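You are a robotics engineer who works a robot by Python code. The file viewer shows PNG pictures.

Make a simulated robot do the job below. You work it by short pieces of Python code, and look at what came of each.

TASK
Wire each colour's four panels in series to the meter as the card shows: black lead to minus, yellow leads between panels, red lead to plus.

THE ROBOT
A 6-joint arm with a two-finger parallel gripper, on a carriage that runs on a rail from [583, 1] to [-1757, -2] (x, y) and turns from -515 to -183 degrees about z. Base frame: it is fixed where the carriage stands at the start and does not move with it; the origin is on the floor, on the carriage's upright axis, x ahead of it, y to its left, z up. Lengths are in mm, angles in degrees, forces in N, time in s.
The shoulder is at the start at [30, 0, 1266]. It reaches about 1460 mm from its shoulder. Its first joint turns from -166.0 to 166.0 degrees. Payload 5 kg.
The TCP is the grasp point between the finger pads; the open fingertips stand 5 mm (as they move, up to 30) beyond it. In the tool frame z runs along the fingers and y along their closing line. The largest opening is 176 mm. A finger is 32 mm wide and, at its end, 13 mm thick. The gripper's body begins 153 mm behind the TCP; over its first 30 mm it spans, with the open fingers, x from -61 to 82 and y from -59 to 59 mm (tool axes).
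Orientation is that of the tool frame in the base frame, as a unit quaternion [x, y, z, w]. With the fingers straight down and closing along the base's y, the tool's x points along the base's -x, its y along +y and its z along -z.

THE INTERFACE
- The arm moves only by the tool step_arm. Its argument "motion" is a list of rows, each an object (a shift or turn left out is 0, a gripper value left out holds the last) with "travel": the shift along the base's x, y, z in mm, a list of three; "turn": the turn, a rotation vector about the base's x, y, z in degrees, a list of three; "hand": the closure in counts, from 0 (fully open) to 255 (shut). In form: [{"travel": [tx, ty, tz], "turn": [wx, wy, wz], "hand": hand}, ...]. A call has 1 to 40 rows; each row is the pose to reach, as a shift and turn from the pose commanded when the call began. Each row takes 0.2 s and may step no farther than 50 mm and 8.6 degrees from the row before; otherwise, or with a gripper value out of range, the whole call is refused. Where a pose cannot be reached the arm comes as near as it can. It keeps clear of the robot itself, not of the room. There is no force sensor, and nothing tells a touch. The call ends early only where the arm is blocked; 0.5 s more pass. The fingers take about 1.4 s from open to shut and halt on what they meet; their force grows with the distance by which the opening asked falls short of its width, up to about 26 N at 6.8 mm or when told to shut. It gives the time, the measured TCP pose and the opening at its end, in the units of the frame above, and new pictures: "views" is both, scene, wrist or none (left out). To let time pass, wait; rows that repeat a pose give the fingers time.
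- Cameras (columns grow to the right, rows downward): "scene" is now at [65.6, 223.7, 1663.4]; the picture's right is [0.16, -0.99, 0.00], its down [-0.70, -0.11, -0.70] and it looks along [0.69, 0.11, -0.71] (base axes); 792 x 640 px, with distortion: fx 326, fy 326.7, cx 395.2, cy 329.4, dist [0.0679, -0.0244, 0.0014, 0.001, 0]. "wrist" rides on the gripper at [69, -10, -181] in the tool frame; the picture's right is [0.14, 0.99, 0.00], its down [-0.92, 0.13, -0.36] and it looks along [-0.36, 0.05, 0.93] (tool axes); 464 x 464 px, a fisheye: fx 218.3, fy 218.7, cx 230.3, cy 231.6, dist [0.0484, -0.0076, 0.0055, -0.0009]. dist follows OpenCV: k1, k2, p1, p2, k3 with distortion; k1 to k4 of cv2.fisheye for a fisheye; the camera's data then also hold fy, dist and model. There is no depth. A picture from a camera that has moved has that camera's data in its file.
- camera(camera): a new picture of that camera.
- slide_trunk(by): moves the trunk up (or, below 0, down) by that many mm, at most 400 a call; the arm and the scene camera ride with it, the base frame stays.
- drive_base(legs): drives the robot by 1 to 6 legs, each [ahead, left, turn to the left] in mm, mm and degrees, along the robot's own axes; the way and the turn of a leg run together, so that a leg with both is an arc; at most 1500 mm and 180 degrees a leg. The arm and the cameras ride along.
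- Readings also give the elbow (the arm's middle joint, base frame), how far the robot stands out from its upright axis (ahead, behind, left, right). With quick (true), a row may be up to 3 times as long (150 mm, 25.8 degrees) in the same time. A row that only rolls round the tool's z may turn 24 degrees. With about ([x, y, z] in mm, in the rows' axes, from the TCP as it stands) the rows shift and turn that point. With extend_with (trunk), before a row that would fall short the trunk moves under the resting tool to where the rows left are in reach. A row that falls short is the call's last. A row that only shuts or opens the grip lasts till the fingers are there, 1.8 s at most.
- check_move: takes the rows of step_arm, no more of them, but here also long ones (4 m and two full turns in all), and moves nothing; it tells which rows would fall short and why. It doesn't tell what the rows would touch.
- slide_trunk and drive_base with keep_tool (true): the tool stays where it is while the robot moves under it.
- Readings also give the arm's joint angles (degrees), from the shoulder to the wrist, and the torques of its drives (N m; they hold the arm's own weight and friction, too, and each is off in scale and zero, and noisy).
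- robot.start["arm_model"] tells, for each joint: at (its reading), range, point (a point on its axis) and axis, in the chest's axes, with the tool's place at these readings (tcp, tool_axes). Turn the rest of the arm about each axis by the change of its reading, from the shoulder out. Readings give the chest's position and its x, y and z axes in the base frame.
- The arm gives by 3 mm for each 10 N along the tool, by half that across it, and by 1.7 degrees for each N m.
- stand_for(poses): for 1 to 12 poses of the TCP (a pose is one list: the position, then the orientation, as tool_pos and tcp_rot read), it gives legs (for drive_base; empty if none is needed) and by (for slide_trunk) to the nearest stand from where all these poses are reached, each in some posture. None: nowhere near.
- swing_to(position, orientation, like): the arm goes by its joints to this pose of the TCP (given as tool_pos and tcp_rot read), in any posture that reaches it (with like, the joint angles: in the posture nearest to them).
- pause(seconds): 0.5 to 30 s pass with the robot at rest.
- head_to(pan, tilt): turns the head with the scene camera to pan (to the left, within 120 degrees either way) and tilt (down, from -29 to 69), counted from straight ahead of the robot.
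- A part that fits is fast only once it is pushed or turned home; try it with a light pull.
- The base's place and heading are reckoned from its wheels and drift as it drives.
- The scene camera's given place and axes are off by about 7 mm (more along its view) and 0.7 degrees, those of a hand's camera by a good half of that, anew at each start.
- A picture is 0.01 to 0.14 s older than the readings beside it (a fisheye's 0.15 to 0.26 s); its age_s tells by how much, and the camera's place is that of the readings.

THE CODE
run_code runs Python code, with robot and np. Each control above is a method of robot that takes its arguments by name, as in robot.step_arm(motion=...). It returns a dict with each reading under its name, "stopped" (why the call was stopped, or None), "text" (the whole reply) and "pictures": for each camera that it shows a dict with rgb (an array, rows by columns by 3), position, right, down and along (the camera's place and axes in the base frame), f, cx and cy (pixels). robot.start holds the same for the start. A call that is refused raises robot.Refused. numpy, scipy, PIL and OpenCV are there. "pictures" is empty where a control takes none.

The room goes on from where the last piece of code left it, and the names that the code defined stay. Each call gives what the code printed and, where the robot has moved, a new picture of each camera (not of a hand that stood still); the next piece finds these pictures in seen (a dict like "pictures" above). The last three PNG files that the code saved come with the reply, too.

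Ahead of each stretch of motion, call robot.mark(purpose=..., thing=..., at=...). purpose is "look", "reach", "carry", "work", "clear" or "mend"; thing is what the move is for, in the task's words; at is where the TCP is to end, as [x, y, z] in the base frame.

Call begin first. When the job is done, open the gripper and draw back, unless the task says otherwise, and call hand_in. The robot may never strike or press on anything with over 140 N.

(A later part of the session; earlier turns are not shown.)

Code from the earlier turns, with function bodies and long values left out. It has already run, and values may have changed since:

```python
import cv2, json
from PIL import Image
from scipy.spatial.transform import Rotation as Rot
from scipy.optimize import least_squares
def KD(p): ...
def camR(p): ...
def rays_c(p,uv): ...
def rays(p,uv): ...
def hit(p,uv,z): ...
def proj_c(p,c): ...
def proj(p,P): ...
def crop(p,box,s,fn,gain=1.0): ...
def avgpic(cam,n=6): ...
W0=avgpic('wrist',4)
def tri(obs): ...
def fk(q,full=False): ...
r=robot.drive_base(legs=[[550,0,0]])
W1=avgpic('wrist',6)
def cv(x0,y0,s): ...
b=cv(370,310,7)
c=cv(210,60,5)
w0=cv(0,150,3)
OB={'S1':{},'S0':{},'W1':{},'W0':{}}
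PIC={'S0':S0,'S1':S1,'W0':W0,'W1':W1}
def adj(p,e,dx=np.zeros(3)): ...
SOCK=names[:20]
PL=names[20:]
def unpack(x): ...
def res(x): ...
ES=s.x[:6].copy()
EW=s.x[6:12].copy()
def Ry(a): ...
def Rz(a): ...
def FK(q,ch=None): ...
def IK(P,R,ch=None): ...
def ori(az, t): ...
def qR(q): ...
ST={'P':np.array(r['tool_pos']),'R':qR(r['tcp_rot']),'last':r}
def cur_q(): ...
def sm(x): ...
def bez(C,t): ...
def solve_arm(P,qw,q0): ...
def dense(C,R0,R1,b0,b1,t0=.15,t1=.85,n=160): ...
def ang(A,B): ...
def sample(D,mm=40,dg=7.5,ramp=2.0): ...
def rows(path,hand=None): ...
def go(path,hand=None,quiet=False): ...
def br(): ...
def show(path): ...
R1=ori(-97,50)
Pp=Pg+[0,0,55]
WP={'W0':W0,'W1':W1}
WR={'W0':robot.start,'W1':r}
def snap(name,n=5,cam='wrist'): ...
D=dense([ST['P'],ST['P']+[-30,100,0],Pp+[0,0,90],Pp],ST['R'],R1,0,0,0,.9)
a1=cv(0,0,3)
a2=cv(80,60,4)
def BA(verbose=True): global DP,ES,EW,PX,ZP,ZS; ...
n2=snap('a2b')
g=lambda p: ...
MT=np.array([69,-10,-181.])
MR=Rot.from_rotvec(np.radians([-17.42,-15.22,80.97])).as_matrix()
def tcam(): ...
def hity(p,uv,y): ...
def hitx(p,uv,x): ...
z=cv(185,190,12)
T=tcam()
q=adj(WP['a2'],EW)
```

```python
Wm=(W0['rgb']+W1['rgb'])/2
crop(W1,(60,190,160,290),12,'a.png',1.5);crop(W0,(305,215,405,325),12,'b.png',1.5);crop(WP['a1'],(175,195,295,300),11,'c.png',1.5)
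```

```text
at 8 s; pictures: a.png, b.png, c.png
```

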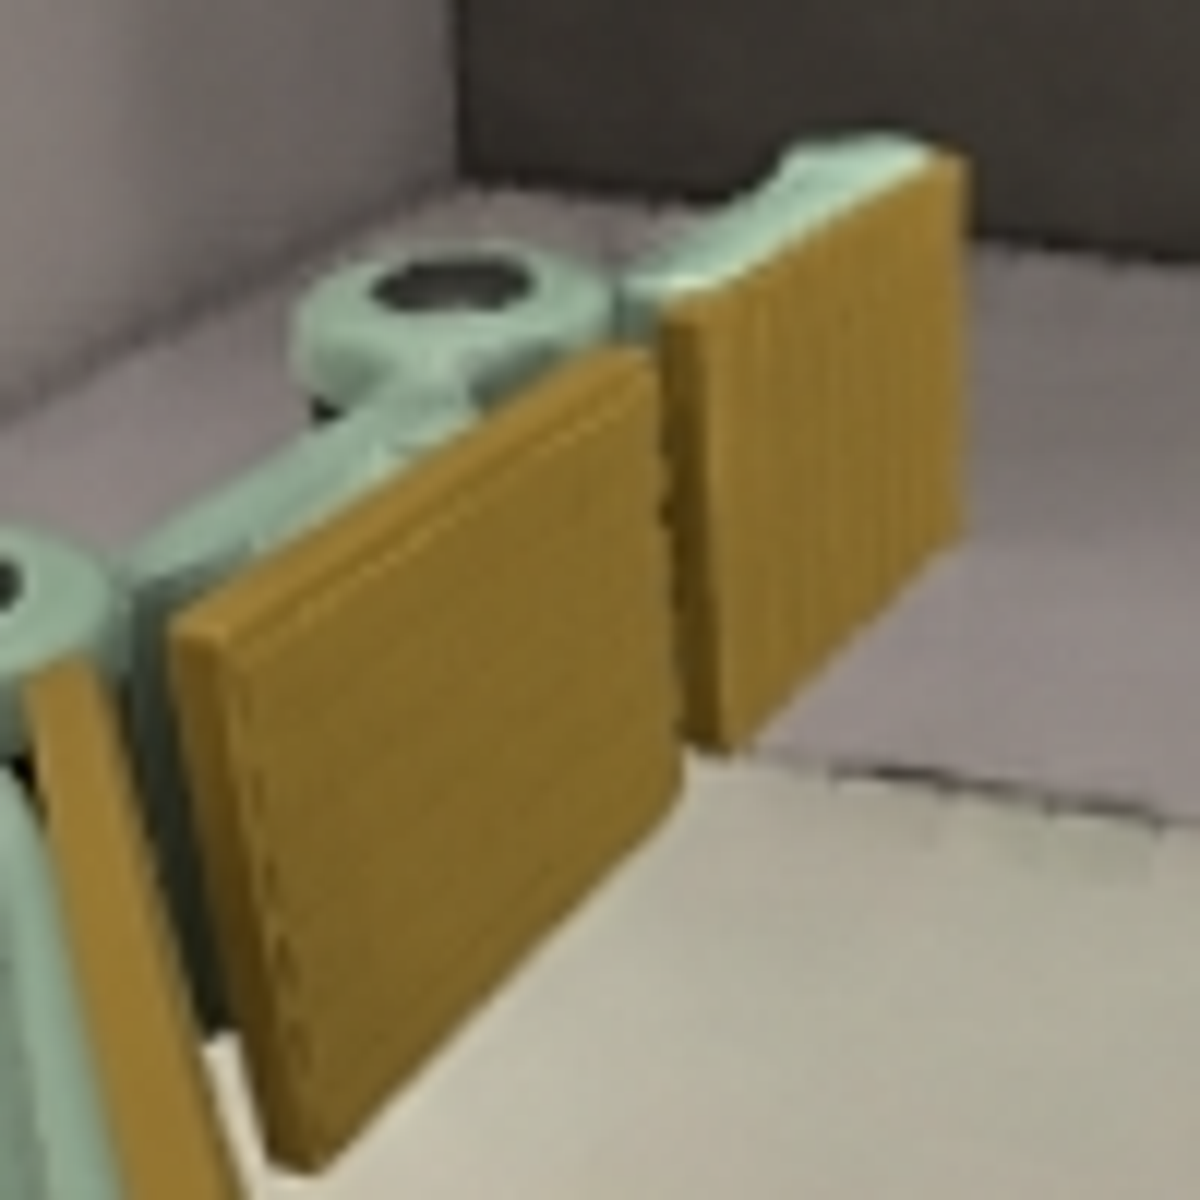

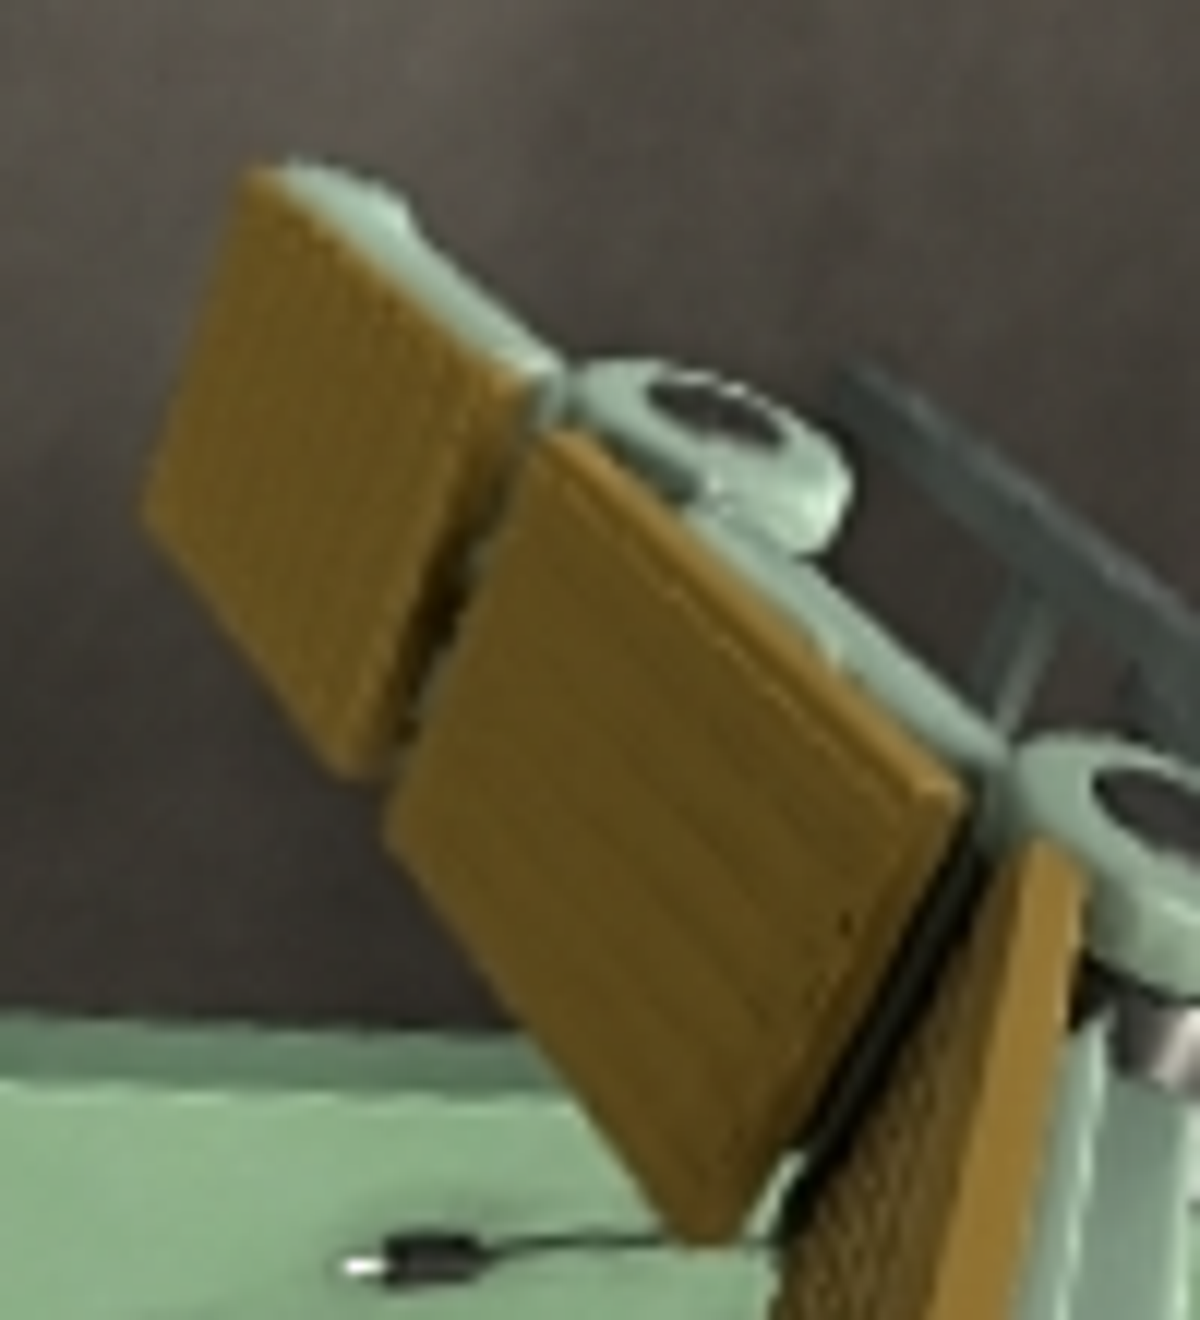

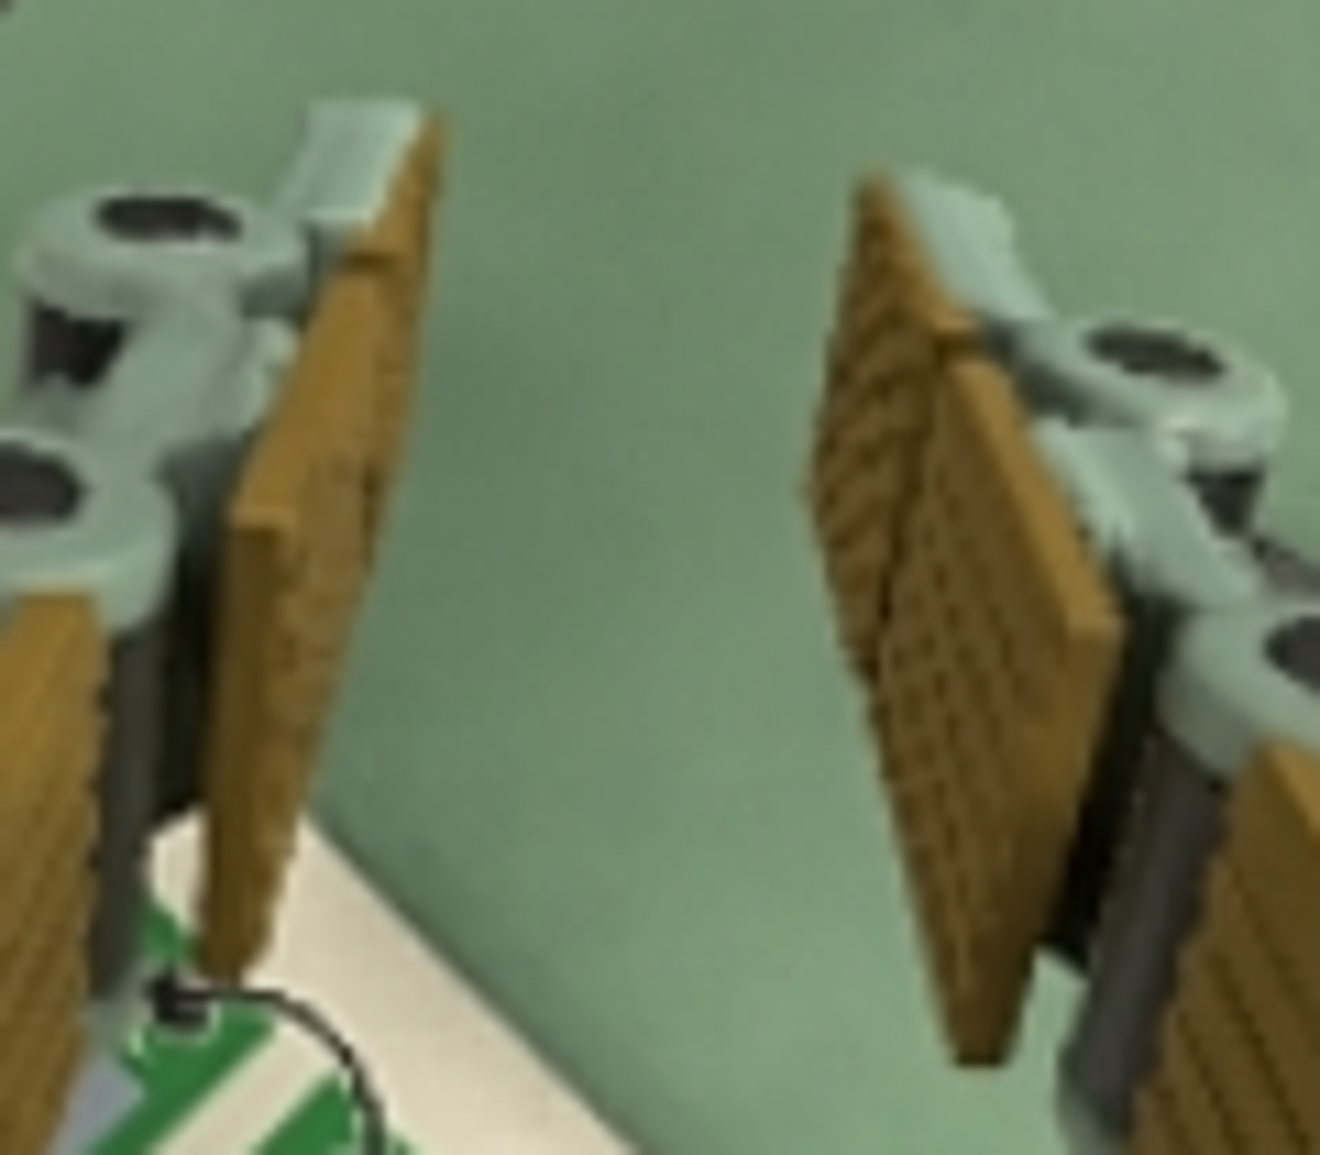

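```python
fa=cv(60,190,12);fb=cv(305,215,12);fc=cv(175,195,11)
FO=[((1,-1,0),fa(970,157)),((-1,-1,0),fa(968,535)),((1,-1,1),fa(708,317)),((-1,-1,1),fa(735,755)),((1,1,0),fb(245,168)),((-1,1,0),fb(138,510)),((1,1,1),fb(500,385)),((-1,1,1),fb(340,778))]
FC=[((1,-1),fc(449,105)),((-1,-1),fc(410,430)),((1,1),fc(860,172)),((-1,1),fc(802,490))]
T0=dict(WP['a2']);T0['position']=MT;T0['right'],T0['down'],T0['along']=MR.T
def fres(ew,g):
    hw,zo,Lp,zc,dy=g;T=adj(T0,ew)
    d1=proj(T,[(s[0]*hw,s[1]*(88+dy),zo-s[2]*Lp) for s,_ in FO])-np.array([u for _,u in FO])
    d2=proj(T,[(s[0]*hw,s[1]*(19.05+dy),zc) for s,_ in FC])-np.array([u for _,u in FC])
    return np.r_[d1.ravel()/.35,d2.ravel()/.5,(zo-5)/.6,dy/.4,(hw-16)/.5]
s=least_squares(lambda x:np.r_[fres(x[:6],x[6:]),x[:3]/2.5,x[3:6]/.25],np.r_[np.zeros(6),16,5,35,29,0]);print(s.x,s.fun,np.sqrt(np.diag(np.linalg.inv(s.jac.T@s.jac))))
def cmdcam(p):
    q=dict(p);q['position']=p['cmdP']+p['cmdR']@MT;q['right'],q['down'],q['along']=(p['cmdR']@MR).T;return q
def BA(sp=.6,sr=.12):
    global ES,EW,PX,ZS,ZP,DP,FG
    cnt={}
    for o in OB.values():
        for n in o:cnt[n]=cnt.get(n,0)+1
    nm=[n for n in cnt if cnt[n]>1];ix={n:i for i,n in enumerate(nm)};ks=list(OB);nb=22+6*len(ks)
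    X0=[tri([(PIC[k],OB[k][n]) for k in OB if n in OB[k]])[0] for n in nm]
    iS=[ix[n] for n in nm if n in SOCK];iP=[ix[n] for n in nm if n in PL]
    def res(x,det=False):
        X=x[nb:].reshape(-1,3);out=[x[:3]/4,x[3:6]/.4,x[6:9]/2.5,x[9:12]/.25,x[12:15]/[4,1.5,.5],(X[iS,2]-x[15])/.1,(X[iP,2]-x[16])/.5,fres(x[6:12],x[17:22])];dd={}
        for j,k in enumerate(ks):
            e=x[22+6*j:28+6*j];out.append(e/([.3,.3,.3,.05,.05,.05] if k[0]=='S' else [sp,sp,sp,sr,sr,sr]));o=[n for n in OB[k] if n in ix]
            q=adj(PIC[k],(x[:6] if k[0]=='S' else x[6:12])+e,x[12:15] if k in('S0','W0') else np.zeros(3))
            d=proj(q,X[[ix[n] for n in o]])-np.array([OB[k][n] for n in o]);dd[k]=dict(zip(o,d));out.append((d/.3).ravel())
        return dd if det else np.concatenate(out)
    s=least_squares(res,np.r_[np.zeros(15),826,803,16,5,35,29,0,np.zeros(6*len(ks)),np.ravel(X0)],x_scale='jac')
    ES,EW,ZS,ZP,FG=s.x[:6],s.x[6:12],s.x[15],s.x[16],s.x[17:22];PX=dict(zip(nm,s.x[nb:].reshape(-1,3)));DP=dict(zip(ks,s.x[22:nb].reshape(-1,6)))
    print('cost',s.cost,'ES',ES,'EW',EW,'drive',s.x[12:15],'ZS',ZS,'ZP',ZP,'FG',FG);print('sd',np.sqrt(np.diag(np.linalg.inv(s.jac.T@s.jac)))[:22])
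    for k,d in res(s.x,True).items():print(k,round(float(np.sqrt(np.mean(np.square(list(d.values()))))),2),DP[k],{n:v for n,v in d.items() if np.abs(v).max()>.8})
BA();print([PX[n] for n in ('tFR','cBR','y6R','G3+')])
PIC.update(a1=cmdcam(WP['a1']),a2=cmdcam(WP['a2']));BA();print([PX[n] for n in ('tFR','cBR','y6R','G3+')])
```

```text
[-1.46 -0.55 -0.84  0.33  0.01 -0.17 15.56  5.03 42.39 30.38 -0.05] [-1.   -0.65 -0.77 -1.34  0.8  -0.14 -0.14  1.74  0.6  -1.09  0.9  -0.34 -2.53 -0.19  0.48  1.27  0.5   1.6   0.44  0.05  0.72 -0.02  0.84 -1.25  0.06 -0.12
 -0.88 -0.58 -0.22 -0.34  1.32  0.05 -0.69] [0.77 0.67 0.86 0.19 0.2  0.07 0.11 0.58 0.44 1.17 0.25]
cost 81.3699645737689 ES [ 3.7  -2.12 -0.68  0.47  0.18 -0.37] EW [-1.85 -1.67 -1.04 -0.04  0.1  -0.2 ] drive [-0.58 -0.78  0.34] ZS 828.9889305946238 ZP 806.4032648329814 FG [15.59  4.81 42.23 29.53  0.  ]
sd [2.46 2.15 2.18 0.11 0.12 0.09 0.38 0.42 0.77 0.1  0.1  0.06 1.73 1.03 0.48 1.43 1.28 0.11 0.56 0.41 1.07 0.24]
S1 0.14 [-0.02  0.02  0.01 -0.01  0.01  0.02] {}
S0 0.18 [ 0.04 -0.03 -0.02  0.02 -0.01 -0.03] {}
W1 0.17 [ 0.41 -0.6   0.38  0.11 -0.01 -0.14] {}
W0 0.31 [ 0.04  0.06 -0.36 -0.06  0.06 -0.14] {}
a1 0.2 [-1.12  0.1  -0.15 -0.16 -0.27  0.21] {}
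a2 0.11 [ 0.37  0.35 -0.13 -0.02  0.21  0.04] {}
[array([ 902.77, -348.49,  798.62]), array([1220.03, -332.89,  806.79]), array([1126.63,  -97.24,  806.53]), array([1333.56,  176.09,  828.99])]
cost 77.83496991902356 ES [ 2.3  -3.   -0.48  0.48  0.25 -0.29] EW [-1.75 -1.29 -0.97  0.08  0.08 -0.19] drive [-0.65 -0.27  0.39] ZS 828.54985098697 ZP 806.0591265502326 FG [15.58  4.86 42.28 29.76 -0.02]
sd [2.46 2.15 2.18 0.11 0.12 0.09 0.38 0.42 0.77 0.1  0.1  0.06 1.73 1.03 0.48 1.43 1.28 0.11 0.56 0.41 1.08 0.24]
S1 0.14 [-0.   -0.    0.02 -0.    0.03  0.02] {}
S0 0.18 [ 0.02 -0.01 -0.02  0.01 -0.02 -0.03] {}
W1 0.16 [ 0.02 -0.36  0.35  0.02 -0.03 -0.03] {}
W0 0.31 [ 0.02  0.16 -0.44 -0.15  0.08 -0.08] {}
a1 0.21 [-0.74  0.05  0.7  -0.07 -0.29  0.04] {}
a2 0.12 [ 0.45  0.22 -0.76  0.08  0.23  0.06] {}
[array([ 902.93, -348.2 ,  797.97]), array([1220.6 , -333.39,  806.21]), array([1127.65,  -97.2 ,  806.14]), array([1335.52,  176.06,  828.55])]
at 8 s; pictures: none, as the robot has not moved
```

```python
def wc(p,w=.5):
    a_=adj(cmdcam(p),EW);b_=adj(p,EW);q=dict(p);q['position']=a_['position']*w+b_['position']*(1-w)
    q['right'],q['down'],q['along']=(camR(a_)*w+camR(b_)*(1-w)).T;return q
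def plane_img(q,O,U,V,ur,vr,s,gain=1.4,grid=5):
    # picture of the plane O+u*U+v*V, u to the right, v up
    u=np.arange(ur[0],ur[1],1/s)+.5/s;v=np.arange(vr[1],vr[0],-1/s)-.5/s;uu,vv=np.meshgrid(u,v)
    uv=proj(q,np.array(O)+uu.reshape(-1,1)*U+vv.reshape(-1,1)*V).astype(np.float32)
    im=cv2.remap(np.float32(q['rgb']),uv[:,0].reshape(uu.shape),uv[:,1].reshape(uu.shape),cv2.INTER_CUBIC)
    raw=im.copy();im=np.ascontiguousarray(np.clip(im*gain,0,255).astype(np.uint8))
    if grid:
        for x in range(int(np.ceil(ur[0]/grid))*grid,int(ur[1])+1,grid):
            for y in range(int(np.ceil(vr[0]/grid))*grid,int(vr[1])+1,grid):
                cv2.circle(im,(int((x-ur[0])*s),int((vr[1]-y)*s)),2 if x==0 or y==0 else 1,(0,255,255) if x==0 or y==0 else (255,255,255),-1)
            if x%(2*grid)==0:cv2.putText(im,str(x),(int((x-ur[0])*s)-10,im.shape[0]-4),0,.4,(255,255,255),1)
        for y in range(int(np.ceil(vr[0]/grid))*grid,int(vr[1])+1,grid):
            if y%(2*grid)==0:cv2.putText(im,str(y),(2,int((vr[1]-y)*s)+4),0,.4,(255,255,255),1)
    return im,raw,u,v
def axv(az): return np.array([np.cos(np.radians(az)),np.sin(np.radians(az)),0]),np.array([np.sin(np.radians(az)),-np.cos(np.radians(az)),0])
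def save(im,fn): Image.fromarray(im).save(fn)
q=wc(WP['a2']);A,U=axv(-93);O=np.r_[PX['y6R'][:2],812.3]
im,raw,u,v=plane_img(q,O,U,A,(-25,25),(-35,40),10);save(im,'a.png')
f=raw[...,0]-raw[...,2]
for vv in (-10,-5,0,5,10):
    row=f[np.argmin(abs(v-vv))];k=np.where(row>(row.max()+np.median(row[:100]))/2)[0];print(vv,u[k[0]],u[k[-1]],u[k[-1]]-u[k[0]])
for uu in (-4.5,4):
    col=f[:,np.argmin(abs(u-uu))];k=np.where(col>(col.max()+np.median(col))/2)[0];print(uu,v[k[0]],v[k[-1]])
print(O,q['position'])
```

```text
-10 -6.7499999999997415 4.850000000000423 11.600000000000165
-5 -6.7499999999997415 4.750000000000422 11.500000000000163
0 -6.949999999999744 4.6500000000004205 11.600000000000165
5 -7.149999999999747 4.450000000000418 11.600000000000165
10 -6.949999999999744 4.350000000000416 11.30000000000016
-4.5 12.649999999999611 -16.850000000000808
4 12.54999999999961 -16.050000000000797
[1127.65  -97.2   812.3 ] [1154.89   11.75 1066.93]
at 8 s; pictures: a.png
```

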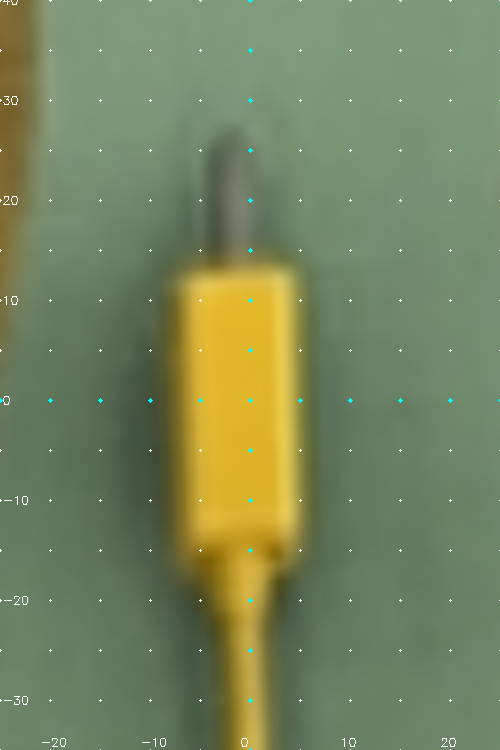

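```python
ZT=799.8;TH=55
def grasp_pose(F,az,zs,th=TH,h=1.2,clr=2.2):
    R=ori(az,th);A,U=axv(az);s1=-(32*np.cos(np.radians(th))+clr)
    C1=np.r_[F[:2],zs+h]+A*s1;return C1-R@np.array([-16,0,30.]),R
def line(P1,R1=None,via=None,mm=25,dg=6,ramp=1.5,t1=.8):
    R1=ST['R'] if R1 is None else R1;b=br();C=[ST['P']]+([] if via is None else list(via))+[P1];D=[]
    rv=Rot.from_matrix(R1@ST['R'].T).as_rotvec()
    for t in np.linspace(0,1,61):
        P=bez(C,t);R=Rot.from_rotvec(rv*sm(t/t1)).as_matrix()@ST['R'];D.append((P,R,IK(P,R)[b]))
    return sample(D,mm,dg,ramp)
F=O+U*-1.3+A*13;Pg,Rg=grasp_pose(F,-91.5,ZT);print(F,Pg)
go(line(Pg,Rg,via=[Pg+[0,0,25]],mm=20));p=snap('g1')
q=wc(p);im,raw,u,v=plane_img(q,O,U,A,(-25,25),(-35,40),10);save(im,'a.png')
crop(p,(190,190,290,290),9,'b.png',1.4)
```

```text
[1128.27 -110.25  812.3 ] [1129.21  -74.31  831.31]
t 9.4 pos [1130.4, -74.5, 831.9] err [ 1.19 -0.19  0.59] rot [-0.37  0.34 -0.14] w 38.1 q [-20.1  65.6 123.5 -74.6  52.4  10.4] chest [563.9, 0.3, 1266.0]
at 9 s; pictures: scene, wrist, a.png, b.png
```

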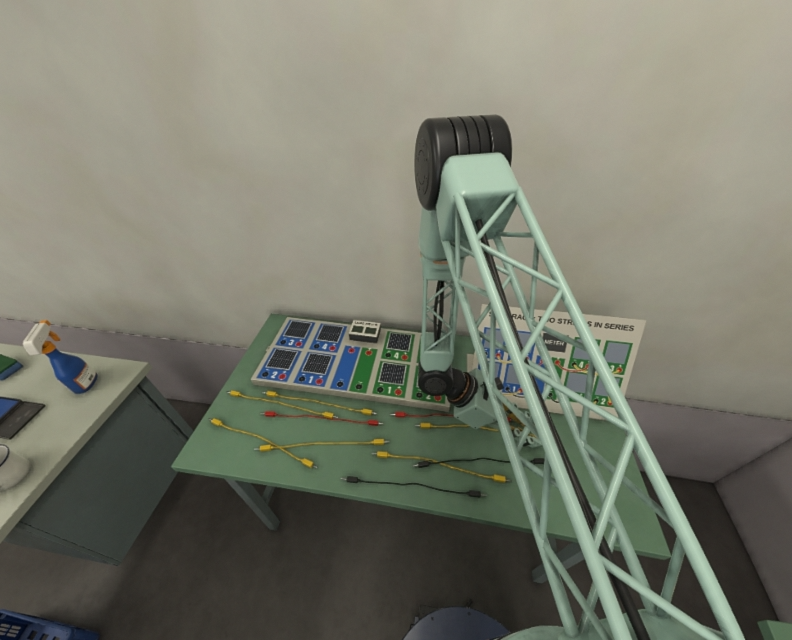

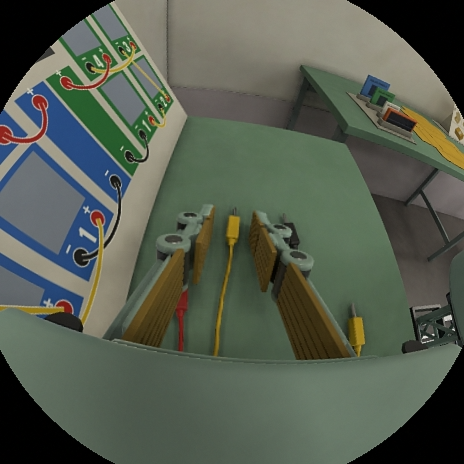

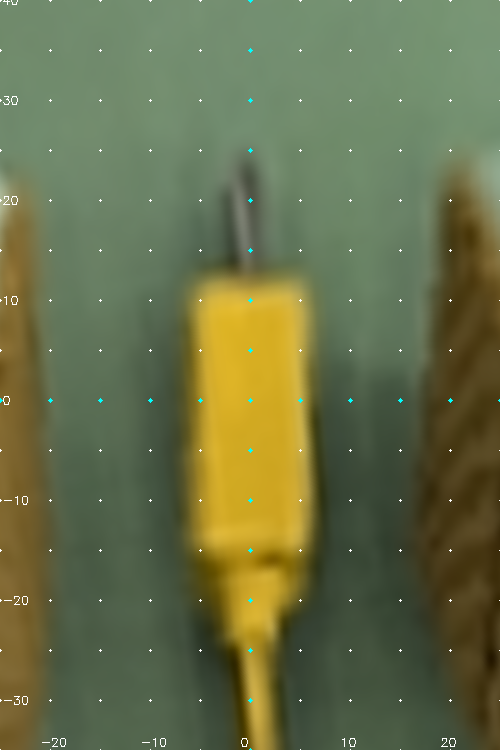

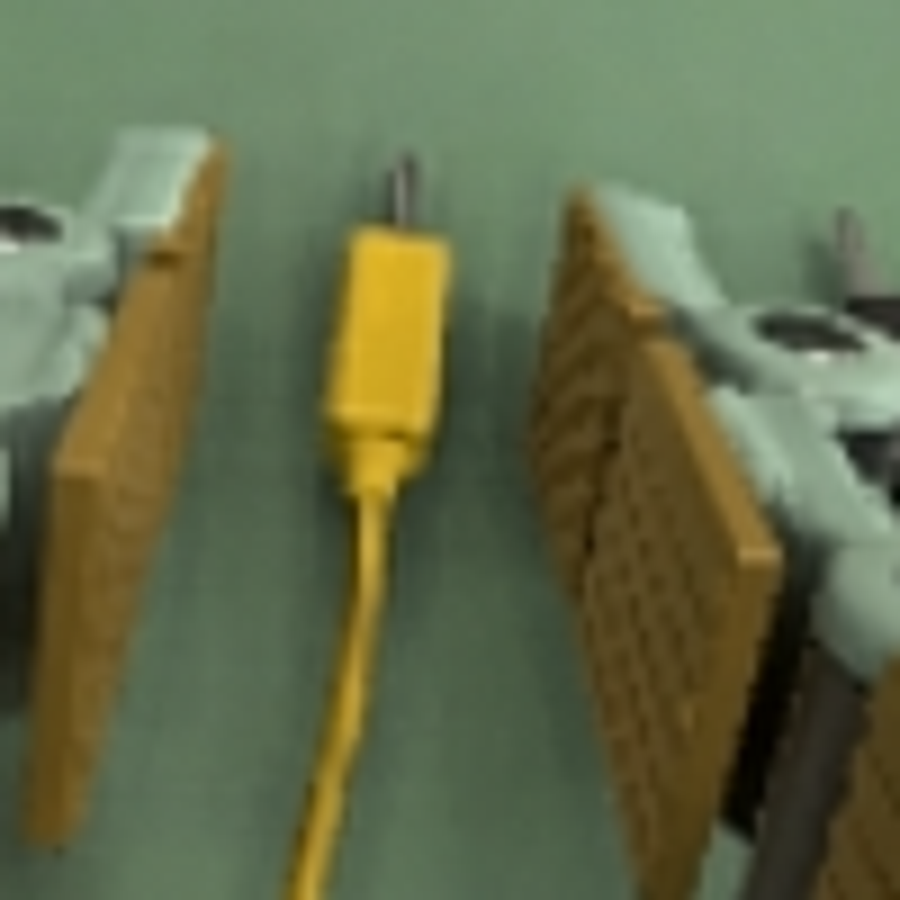

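```python
crop(p,(0,10,200,330),4,'a.png',1.2);crop(p,(270,100,400,370),4,'b.png',1.3)
for k in ('a1','a2','g1'):
    p_=WP[k];c_=cmdcam(p_);Rc=camR(p_)@MR.T
    print(k,'read-cmd',p_['P']-p_['cmdP'],'camTCP-cmd',p_['position']-Rc@MT-p_['cmdP'],'FK-cmd',FK(p_['q'])[0]-p_['cmdP'],'rot',np.degrees(Rot.from_matrix(Rc@p_['cmdR'].T).as_rotvec()),np.degrees(Rot.from_matrix(FK(p_['q'])[1]@p_['cmdR'].T).as_rotvec()))
```

```text
a1 read-cmd [ 0.91  0.72 -0.35] camTCP-cmd [-1.1   0.38 -1.35] FK-cmd [ 1.36  0.21 -1.19] rot [-0.3   0.18  0.3 ] [-0.24  0.21  0.41]
a2 read-cmd [-0.22  0.03 -0.72] camTCP-cmd [-1.15 -0.19  0.93] FK-cmd [-0.14 -0.78  0.29] rot [-0.27  0.05  0.14] [-0.32  0.19  0.17]
g1 read-cmd [ 1.19 -0.19  0.59] camTCP-cmd [ 0.65  0.06 -0.12] FK-cmd [ 1.52 -0.48  0.79] rot [-0.31  0.22  0.01] [-0.3   0.24 -0.05]
at 9 s; pictures: a.png, b.png
```

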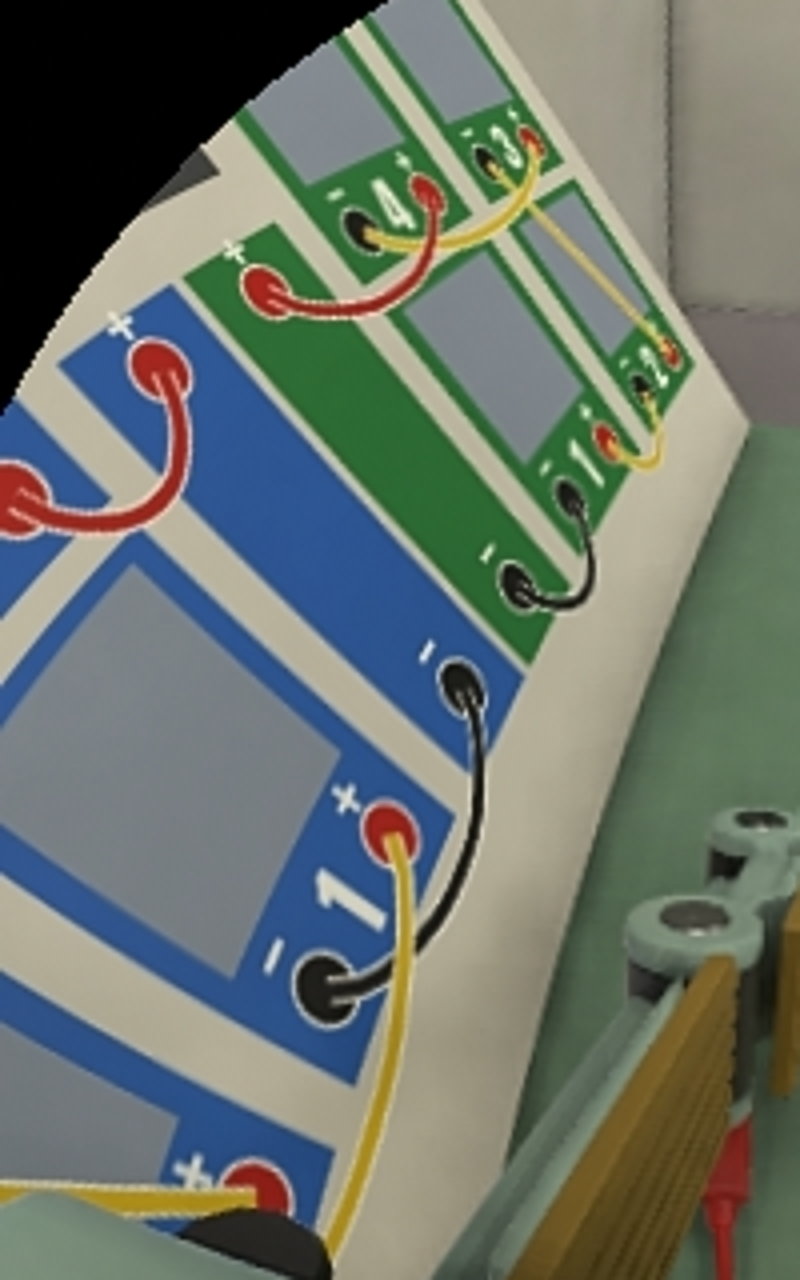

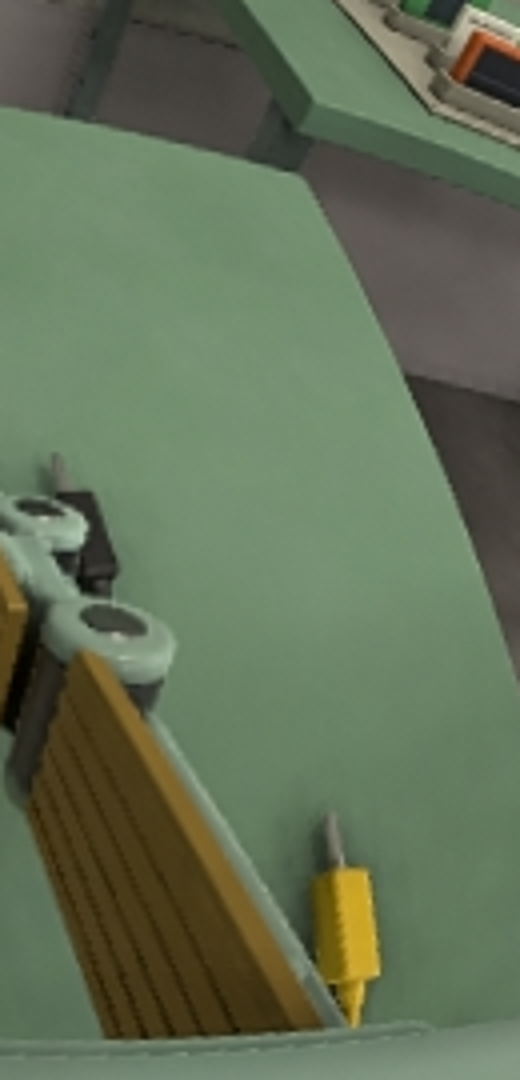

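```python
def bestpose(p):
    R=Rot.from_matrix([camR(p)@MR.T,p['R']]).mean().as_matrix()
    Pc=p['position']-camR(p)@MR.T@MT
    P=.35*p['P']+.3*Pc+.35*p.get('cmdP',(p['P']+Pc)/2);return P,R
def bc(p):
    P,R=bestpose(p);q=dict(p);q['position']=P+R@MT;q['right'],q['down'],q['along']=(R@MR).T;return q
def wc(p): return adj(bc(p),EW)
g1=cv(0,10,4);g2=cv(270,100,4);g3=cv(190,190,9)
OB['g1']={'cG3+':g1(530,142),'cG3-':g1(486,160),'cG4+':g1(427,193),'cG4-':g1(360,230),'cGM+':g1(265,290),'cG2+':g1(668,351),'cG2-':g1(643,386),'cG1+':g1(607,441),'cG1-':g1(569,496),'cGM-':g1(516,585),'cBM-':g1(462,687),'cB1+':g1(391,831),'cB1-':g1(326,990),'cBR':g1(750,427),'tFR':g2(303,177),'oT':g2(312,97),'y5R':g2(346,926),'y6R':g3(388,345),'y6f':g3(403,232)}
OB['a2']['y6f']=z(504,645)
for k in ('W0','W1','a1','a2','g1'):PIC[k]=bc(WP[k])
BA();print([PX[n] for n in ('tFR','cBR','y6R','y6f','y5R','G3+')])
T=tcam();q=adj(PIC['g1'],EW+DP['g1']);Rt=camR(q)@camR(T).T;Pt=q['position']-Rt@T['position'];print('TCP',Pt,'C1',Pt+Rt@[-16,0,FG[3]])
```

```text
cost 103.89967063499074 ES [ 3.34 -1.93 -0.92  0.49  0.19 -0.36] EW [-1.93 -1.56 -1.06 -0.    0.12 -0.2 ] drive [-0.71 -1.04  0.31] ZS 828.5019618897476 ZP 805.88372757989 FG [15.59  4.81 42.25 29.6   0.01]
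sd [2.32 2.14 2.08 0.11 0.11 0.09 0.35 0.4  0.76 0.09 0.09 0.06 1.58 1.02 0.48 1.12 0.94 0.11 0.56 0.41 1.06 0.24]
S1 0.14 [-0.01  0.01  0.01 -0.    0.02  0.02] {}
S0 0.18 [ 0.02 -0.02 -0.02  0.01 -0.02 -0.03] {}
W1 0.18 [ 0.31 -0.35  0.24  0.04 -0.03 -0.14] {}
W0 0.31 [-0.07  0.09 -0.34 -0.07  0.   -0.12] {}
a1 0.23 [-0.9  -0.14  0.55 -0.14 -0.24  0.25] {}
a2 0.25 [ 0.14  0.02 -0.23  0.03  0.26  0.  ] {}
g1 0.21 [ 0.15  0.29 -0.49  0.01 -0.01 -0.02] {}
[array([ 902.7 , -349.06,  798.05]), array([1221.1 , -333.95,  804.03]), array([1127.24,  -97.52,  805.97]), array([1126.68, -111.52,  809.61]), array([999.55,   7.4 , 805.94]), array([1334.46,  176.08,  828.5 ])]
TCP [1129.71  -73.88  831.76] C1 [1129.15  -89.13  801.76]
at 9 s; pictures: none, as the robot has not moved
```

```python
ZT=798.6
go([(ST['P']+[-1.6,-1.3,-1.6],ST['R'])],hand=200,quiet=True) if False else None
Pn=ST['P']+[-1.6,-1.3,-1.6]
r=go([(Pn,ST['R']),(Pn,ST['R'])],hand=[200,255]);p=snap('h1')
crop(p,(200,195,270,265),10,'a.png',1.4)
def plugF(th,s1,h):
    t=np.radians(th);at=np.array([np.cos(t),0,np.sin(t)]);up=np.array([np.sin(t),0,-np.cos(t)])
    return np.array([-16,0,30.])+at*s1+up*(6-h),at,up
Ft,at,up=plugF(55,21.0,1.5);Ri=ori(180,-35);print(Ft,Ri@at)
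Ppre=PX['G3+']+[0,0,17+14]-Ri@Ft;print(Ppre)
print([PX[n] for n in ('cG3+','cG2+','cB1-','cGM+')])
C=[ST['P'],ST['P']+[0,10,130],[1130,170,980],Ppre+[0,0,110],Ppre]
path=sample(dense(C,ST['R'],Ri,0,1,.06,.85));show(path);print(robot.check_move(motion=rows(path))['text'])
```

```text
t 10.3 pos [1128.8, -75.6, 829.3] err [ 1.19  0.01 -0.41] rot [-0.26  0.3  -0.03] w 12.1 q [-20.1  65.8 123.6 -75.   52.2  10.8] chest [564.0, 0.4, 1265.9]
[-0.27  0.   44.62] [-0.  0. -1.]
[1308.64  176.08  895.9 ]
[array([1298.74, -302.48,  936.95]), array([1248.41, -302.89,  851.01]), array([1245.55,  -22.91,  850.94]), array([1296.79, -142.27,  937.82])]
[1127.62  -74.26  839.95] [-0.02 -0.82 -0.57] [-20.2   64.73 124.43 -74.83  52.1   10.81]
[1127.9   -66.9   862.78] [-0.03 -0.81 -0.58] [-20.59  62.17 125.2  -72.84  51.81   9.26]
[1129.    -53.45  884.49] [-0.06 -0.76 -0.65] [-19.79  57.87 125.79 -68.92  48.05   8.88]
[1130.82  -39.27  900.  ] [-0.08 -0.69 -0.71] [-18.86  54.27 126.09 -64.93  44.22   8.5 ]
[1133.3   -24.88  912.27] [-0.1  -0.62 -0.78] [-17.81  51.13 126.33 -60.87  40.32   8.11]
[1136.43  -10.4   922.48] [-0.1  -0.55 -0.83] [-16.65  48.37 126.6  -56.71  36.34   7.71]
[1140.24    4.15  931.26] [-0.1  -0.47 -0.88] [-15.42  45.93 126.98 -52.44  32.24   7.3 ]
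[1144.79   18.79  938.96] [-0.09 -0.38 -0.92] [-14.17  43.8  127.49 -48.02  27.99   6.87]
[1150.14   33.55  945.8 ] [-0.06 -0.3  -0.95] [-12.96  41.97 128.16 -43.41  23.57   6.43]
[1156.43   48.45  951.88] [-0.03 -0.21 -0.98] [-11.83  40.43 129.01 -38.58  18.94   5.96]
[1163.8    63.55  957.3 ] [ 0.01 -0.13 -0.99] [-10.87  39.19 130.03 -33.47  14.04   5.47]
[1172.47   78.87  962.04] [ 0.06 -0.06 -1.  ] [-10.17  38.26 131.21 -28.03   8.82   4.95]
[1182.76   94.45  966.04] [ 0.12 -0.   -0.99] [ -9.85  37.68 132.54 -22.19   3.21   4.38]
[1195.09  110.28  969.13] [ 0.19  0.05 -0.98] [-10.02  37.48 133.93 -15.84  -2.88   3.77]
[1210.01  126.22  970.91] [ 0.27  0.08 -0.96] [-10.86  37.77 135.28  -8.89  -9.54   3.1 ]
[1228.2   141.91  970.62] [ 0.36  0.09 -0.93] [-12.48  38.7  136.36  -1.31 -16.82   2.37]
[1250.3   156.54  966.66] [ 0.45  0.07 -0.89] [-14.87  40.52 136.82   6.83 -24.63   1.59]
[1277.1   168.85  954.86] [ 0.54  0.02 -0.84] [-17.81  43.67 136.14  15.27 -32.73   0.77]
[1301.92  175.33  927.35] [ 0.57 -0.   -0.82] [-18.78  47.53 133.51  18.23 -35.99   0.57]
[1308.18  176.06  904.73] [ 0.57 -0.   -0.82] [-18.65  49.96 132.37  17.57 -37.21   1.22]
[1308.64  176.08  895.9 ] [ 0.57 -0.   -0.82] [-18.63  50.88 132.13  17.29 -37.87   1.56]
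every row is in reach
at 10 s; pictures: scene, wrist, a.png
```

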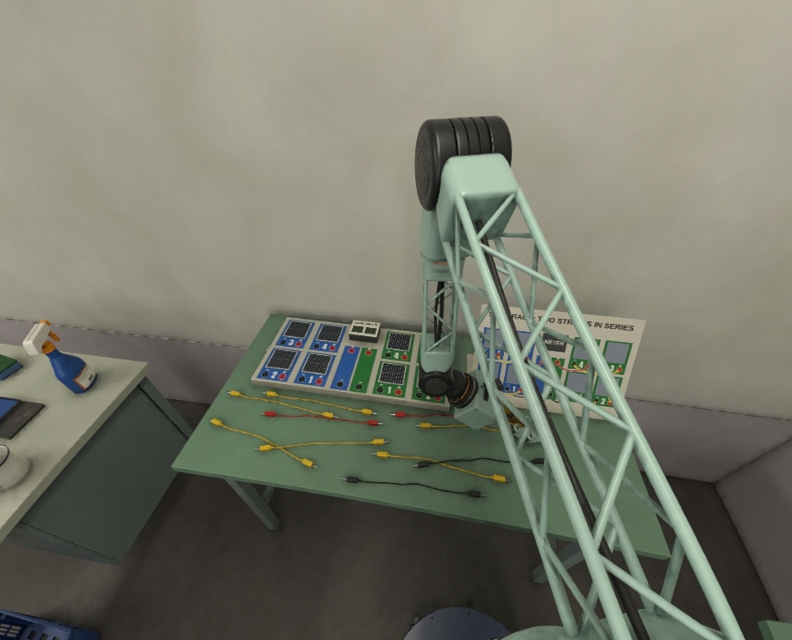

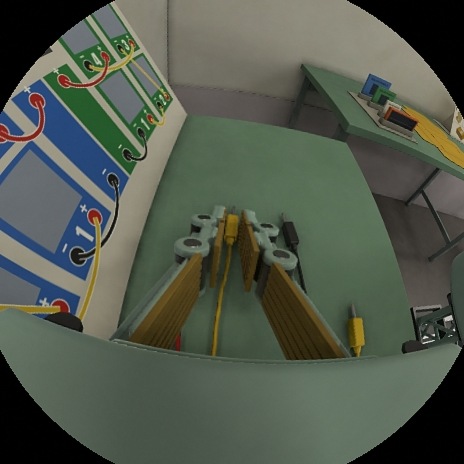

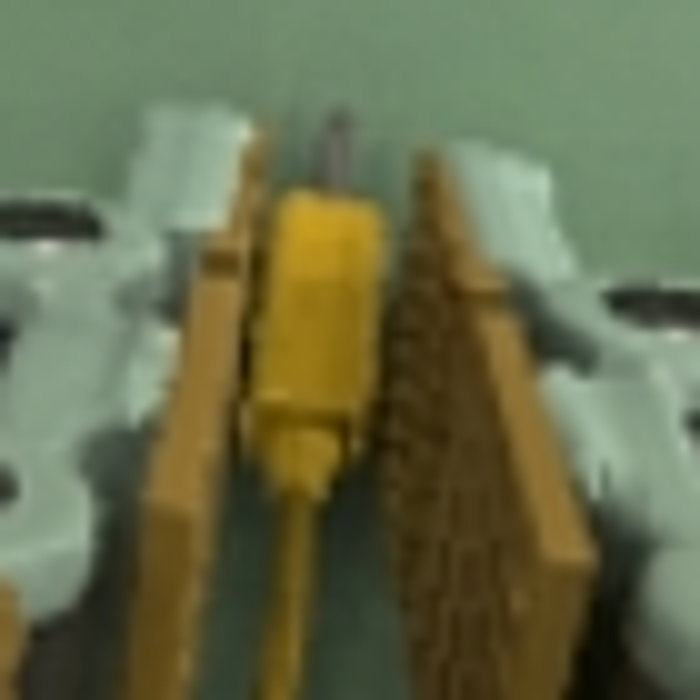

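```python
robot.mark(purpose="carry",thing="yellow lead to green panel 3 plus",at=[float(v) for v in Ppre-[0,0,31]])
r=go(path);p=snap('i1')
crop(p,(170,150,300,270),8,'a.png',1.4)
```

```text
t 14.8 pos [1307.1, 180.3, 896.3] err [-1.54  4.22  0.4 ] rot [ 0.04 -0.02  0.25] w 12.1 q [-18.8  50.9 132.   17.2 -37.7   1.5] chest [564.1, 0.5, 1265.9]
at 15 s; pictures: scene, wrist, a.png
```

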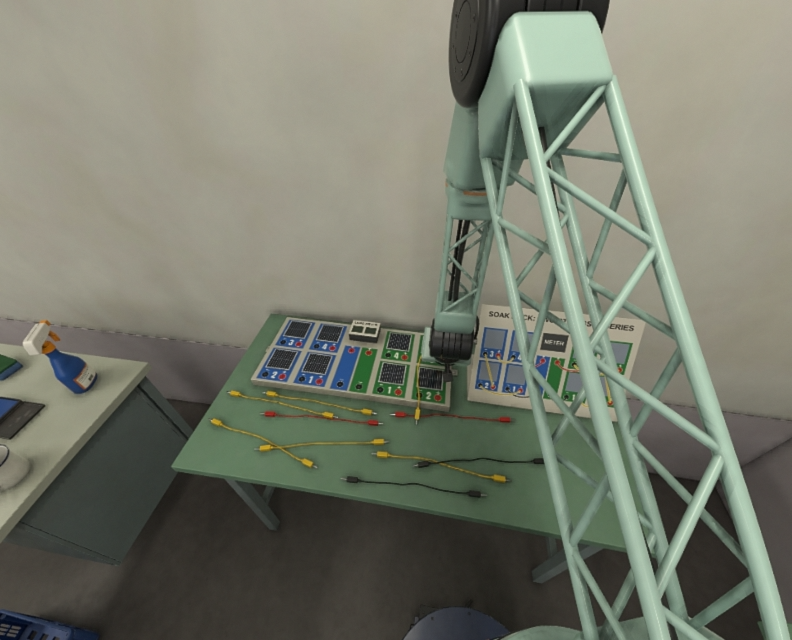

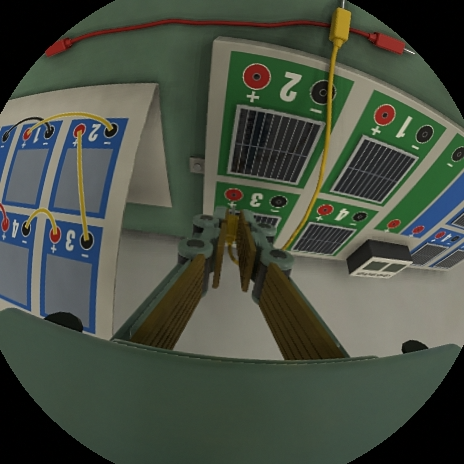

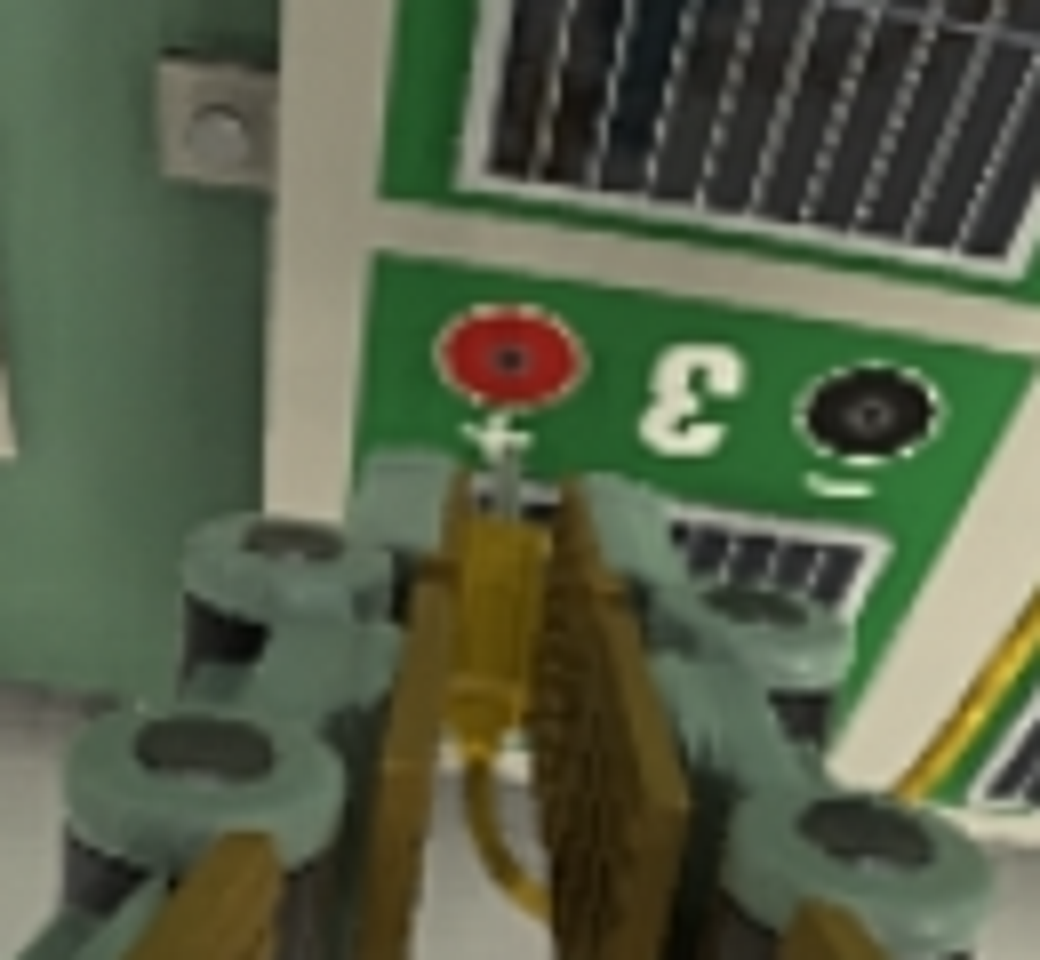

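```python
p2=snap('i1b');print(p['position'],p2['position'],cv2.phaseCorrelate(g(p2)[0:200,150:400],g(p)[0:200,150:400]))
Rc=camR(p2)@MR.T;print('camTCP-cmd',p2['position']-Rc@MT-ST['P'],'FK',FK(cur_q())[0]-ST['P'])
def bestpose(p):
    R=Rot.from_matrix([camR(p)@MR.T,p['R']]).mean().as_matrix()
    Pc=p['position']-camR(p)@MR.T@MT
    return .55*p['P']+.45*Pc,R
def sock_fit(q,n,X0=None,rad=10.4):
    # ring fit in the rectified picture: the white rim round the socket
    X=np.array(PX[n] if X0 is None else X0,float);ex=np.array([1.,0,0]);ey=np.array([0,1.,0]);I=np.float32(q['rgb'].min(2))
    th=np.radians(np.arange(0,360,7.5));cs=np.c_[np.cos(th),np.sin(th),0*th]
    def samp(P):
        uv=proj(q,P.reshape(-1,3)).astype(np.float32);return cv2.remap(I,uv[:,0].reshape(-1,len(th)),uv[:,1].reshape(-1,len(th)),cv2.INTER_CUBIC)
    gs=np.arange(-5,5.1,.5);G=np.array([[x,y,0] for x in gs for y in gs])
    sc=(samp(X+G[:,None]+cs*rad)-.5*samp(X+G[:,None]+cs*(rad-2.5))-.5*samp(X+G[:,None]+cs*(rad+2.))).mean(1);X=X+G[np.argmax(sc)]
    rr=np.arange(rad-2,rad+2.01,.1)
    for it in range(2):
        S_=samp(X+rr[:,None,None]*cs[None]);k=S_.argmax(0);ok=(k>0)&(k<len(rr)-1)&(S_.max(0)-np.maximum(S_[0],S_[-1])>10)
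        if ok.sum()<12:return None,0,9
        s=least_squares(lambda x:rr[k][ok]-x[2]-cs[ok,:2]@x[:2],[0,0,rad],loss='cauchy',f_scale=.3);X[:2]+=s.x[:2]
    return X,s.x[2],np.median(np.abs(s.fun))+(1-ok.mean())
q=wc(p2);OB['i1']={}
for n in ('G3+','G3-','G4+','G4-','G2+','G2-','G1+','G1-','GM+','GM-','BM+'):
    X,rad,e=sock_fit(q,n);print(n,None if X is None else X-PX[n],rad,e,proj(q,PX[n]))
im,raw,u,v=plane_img(q,[1270,300,ZS],np.array([0,-1.,0]),np.array([1.,0,0]),(-160,170),(-110,100),3,grid=0);save(im,'a.png')
```

```text
[1148.1  168.1 1004.1] [1148.1  168.1 1004.1] ((0.005118948963072967, 0.002683478068945533), 0.9989790929412842)
camTCP-cmd [-0.18  2.63 -0.39] FK [ 0.18  2.87 -0.31]
G3+ [-4.95  2.05  0.  ] 10.354980953326232 0.24209020865792055 [[230.94 197.02]]
G3- [-5.94 -0.71  0.  ] 10.53082504086997 0.19615014270960054 [[277.35 204.64]]
G4+ [-6.76 -3.82  0.  ] 10.290197256124555 0.30442260206415017 [[325.1  213.35]]
G4- [-6.45 -5.37  0.  ] 10.569067897562713 0.553464735178229 [[359.96 219.88]]
G2+ [-0.98  0.98  0.  ] 10.283168361153393 0.08098156562348541 [[254.76  77.32]]
G2- [-0.58 -2.01  0.  ] 10.40344407754887 0.17573819244411426 [[324.81  93.56]]
G1+ [-0.43 -3.74  0.  ] 10.378439861865482 0.08298606967893932 [[387.31 116.47]]
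G1- [-0.17 -5.92  0.  ] 10.456353664157168 0.053340753820714105 [[427.86 136.  ]]
GM+ None 0 9 [[394.62 226.93]]
GM- None 0 9 [[462.22 156.08]]
BM+ None 0 9 [[418.98 232.35]]
at 15 s; pictures: a.png
```

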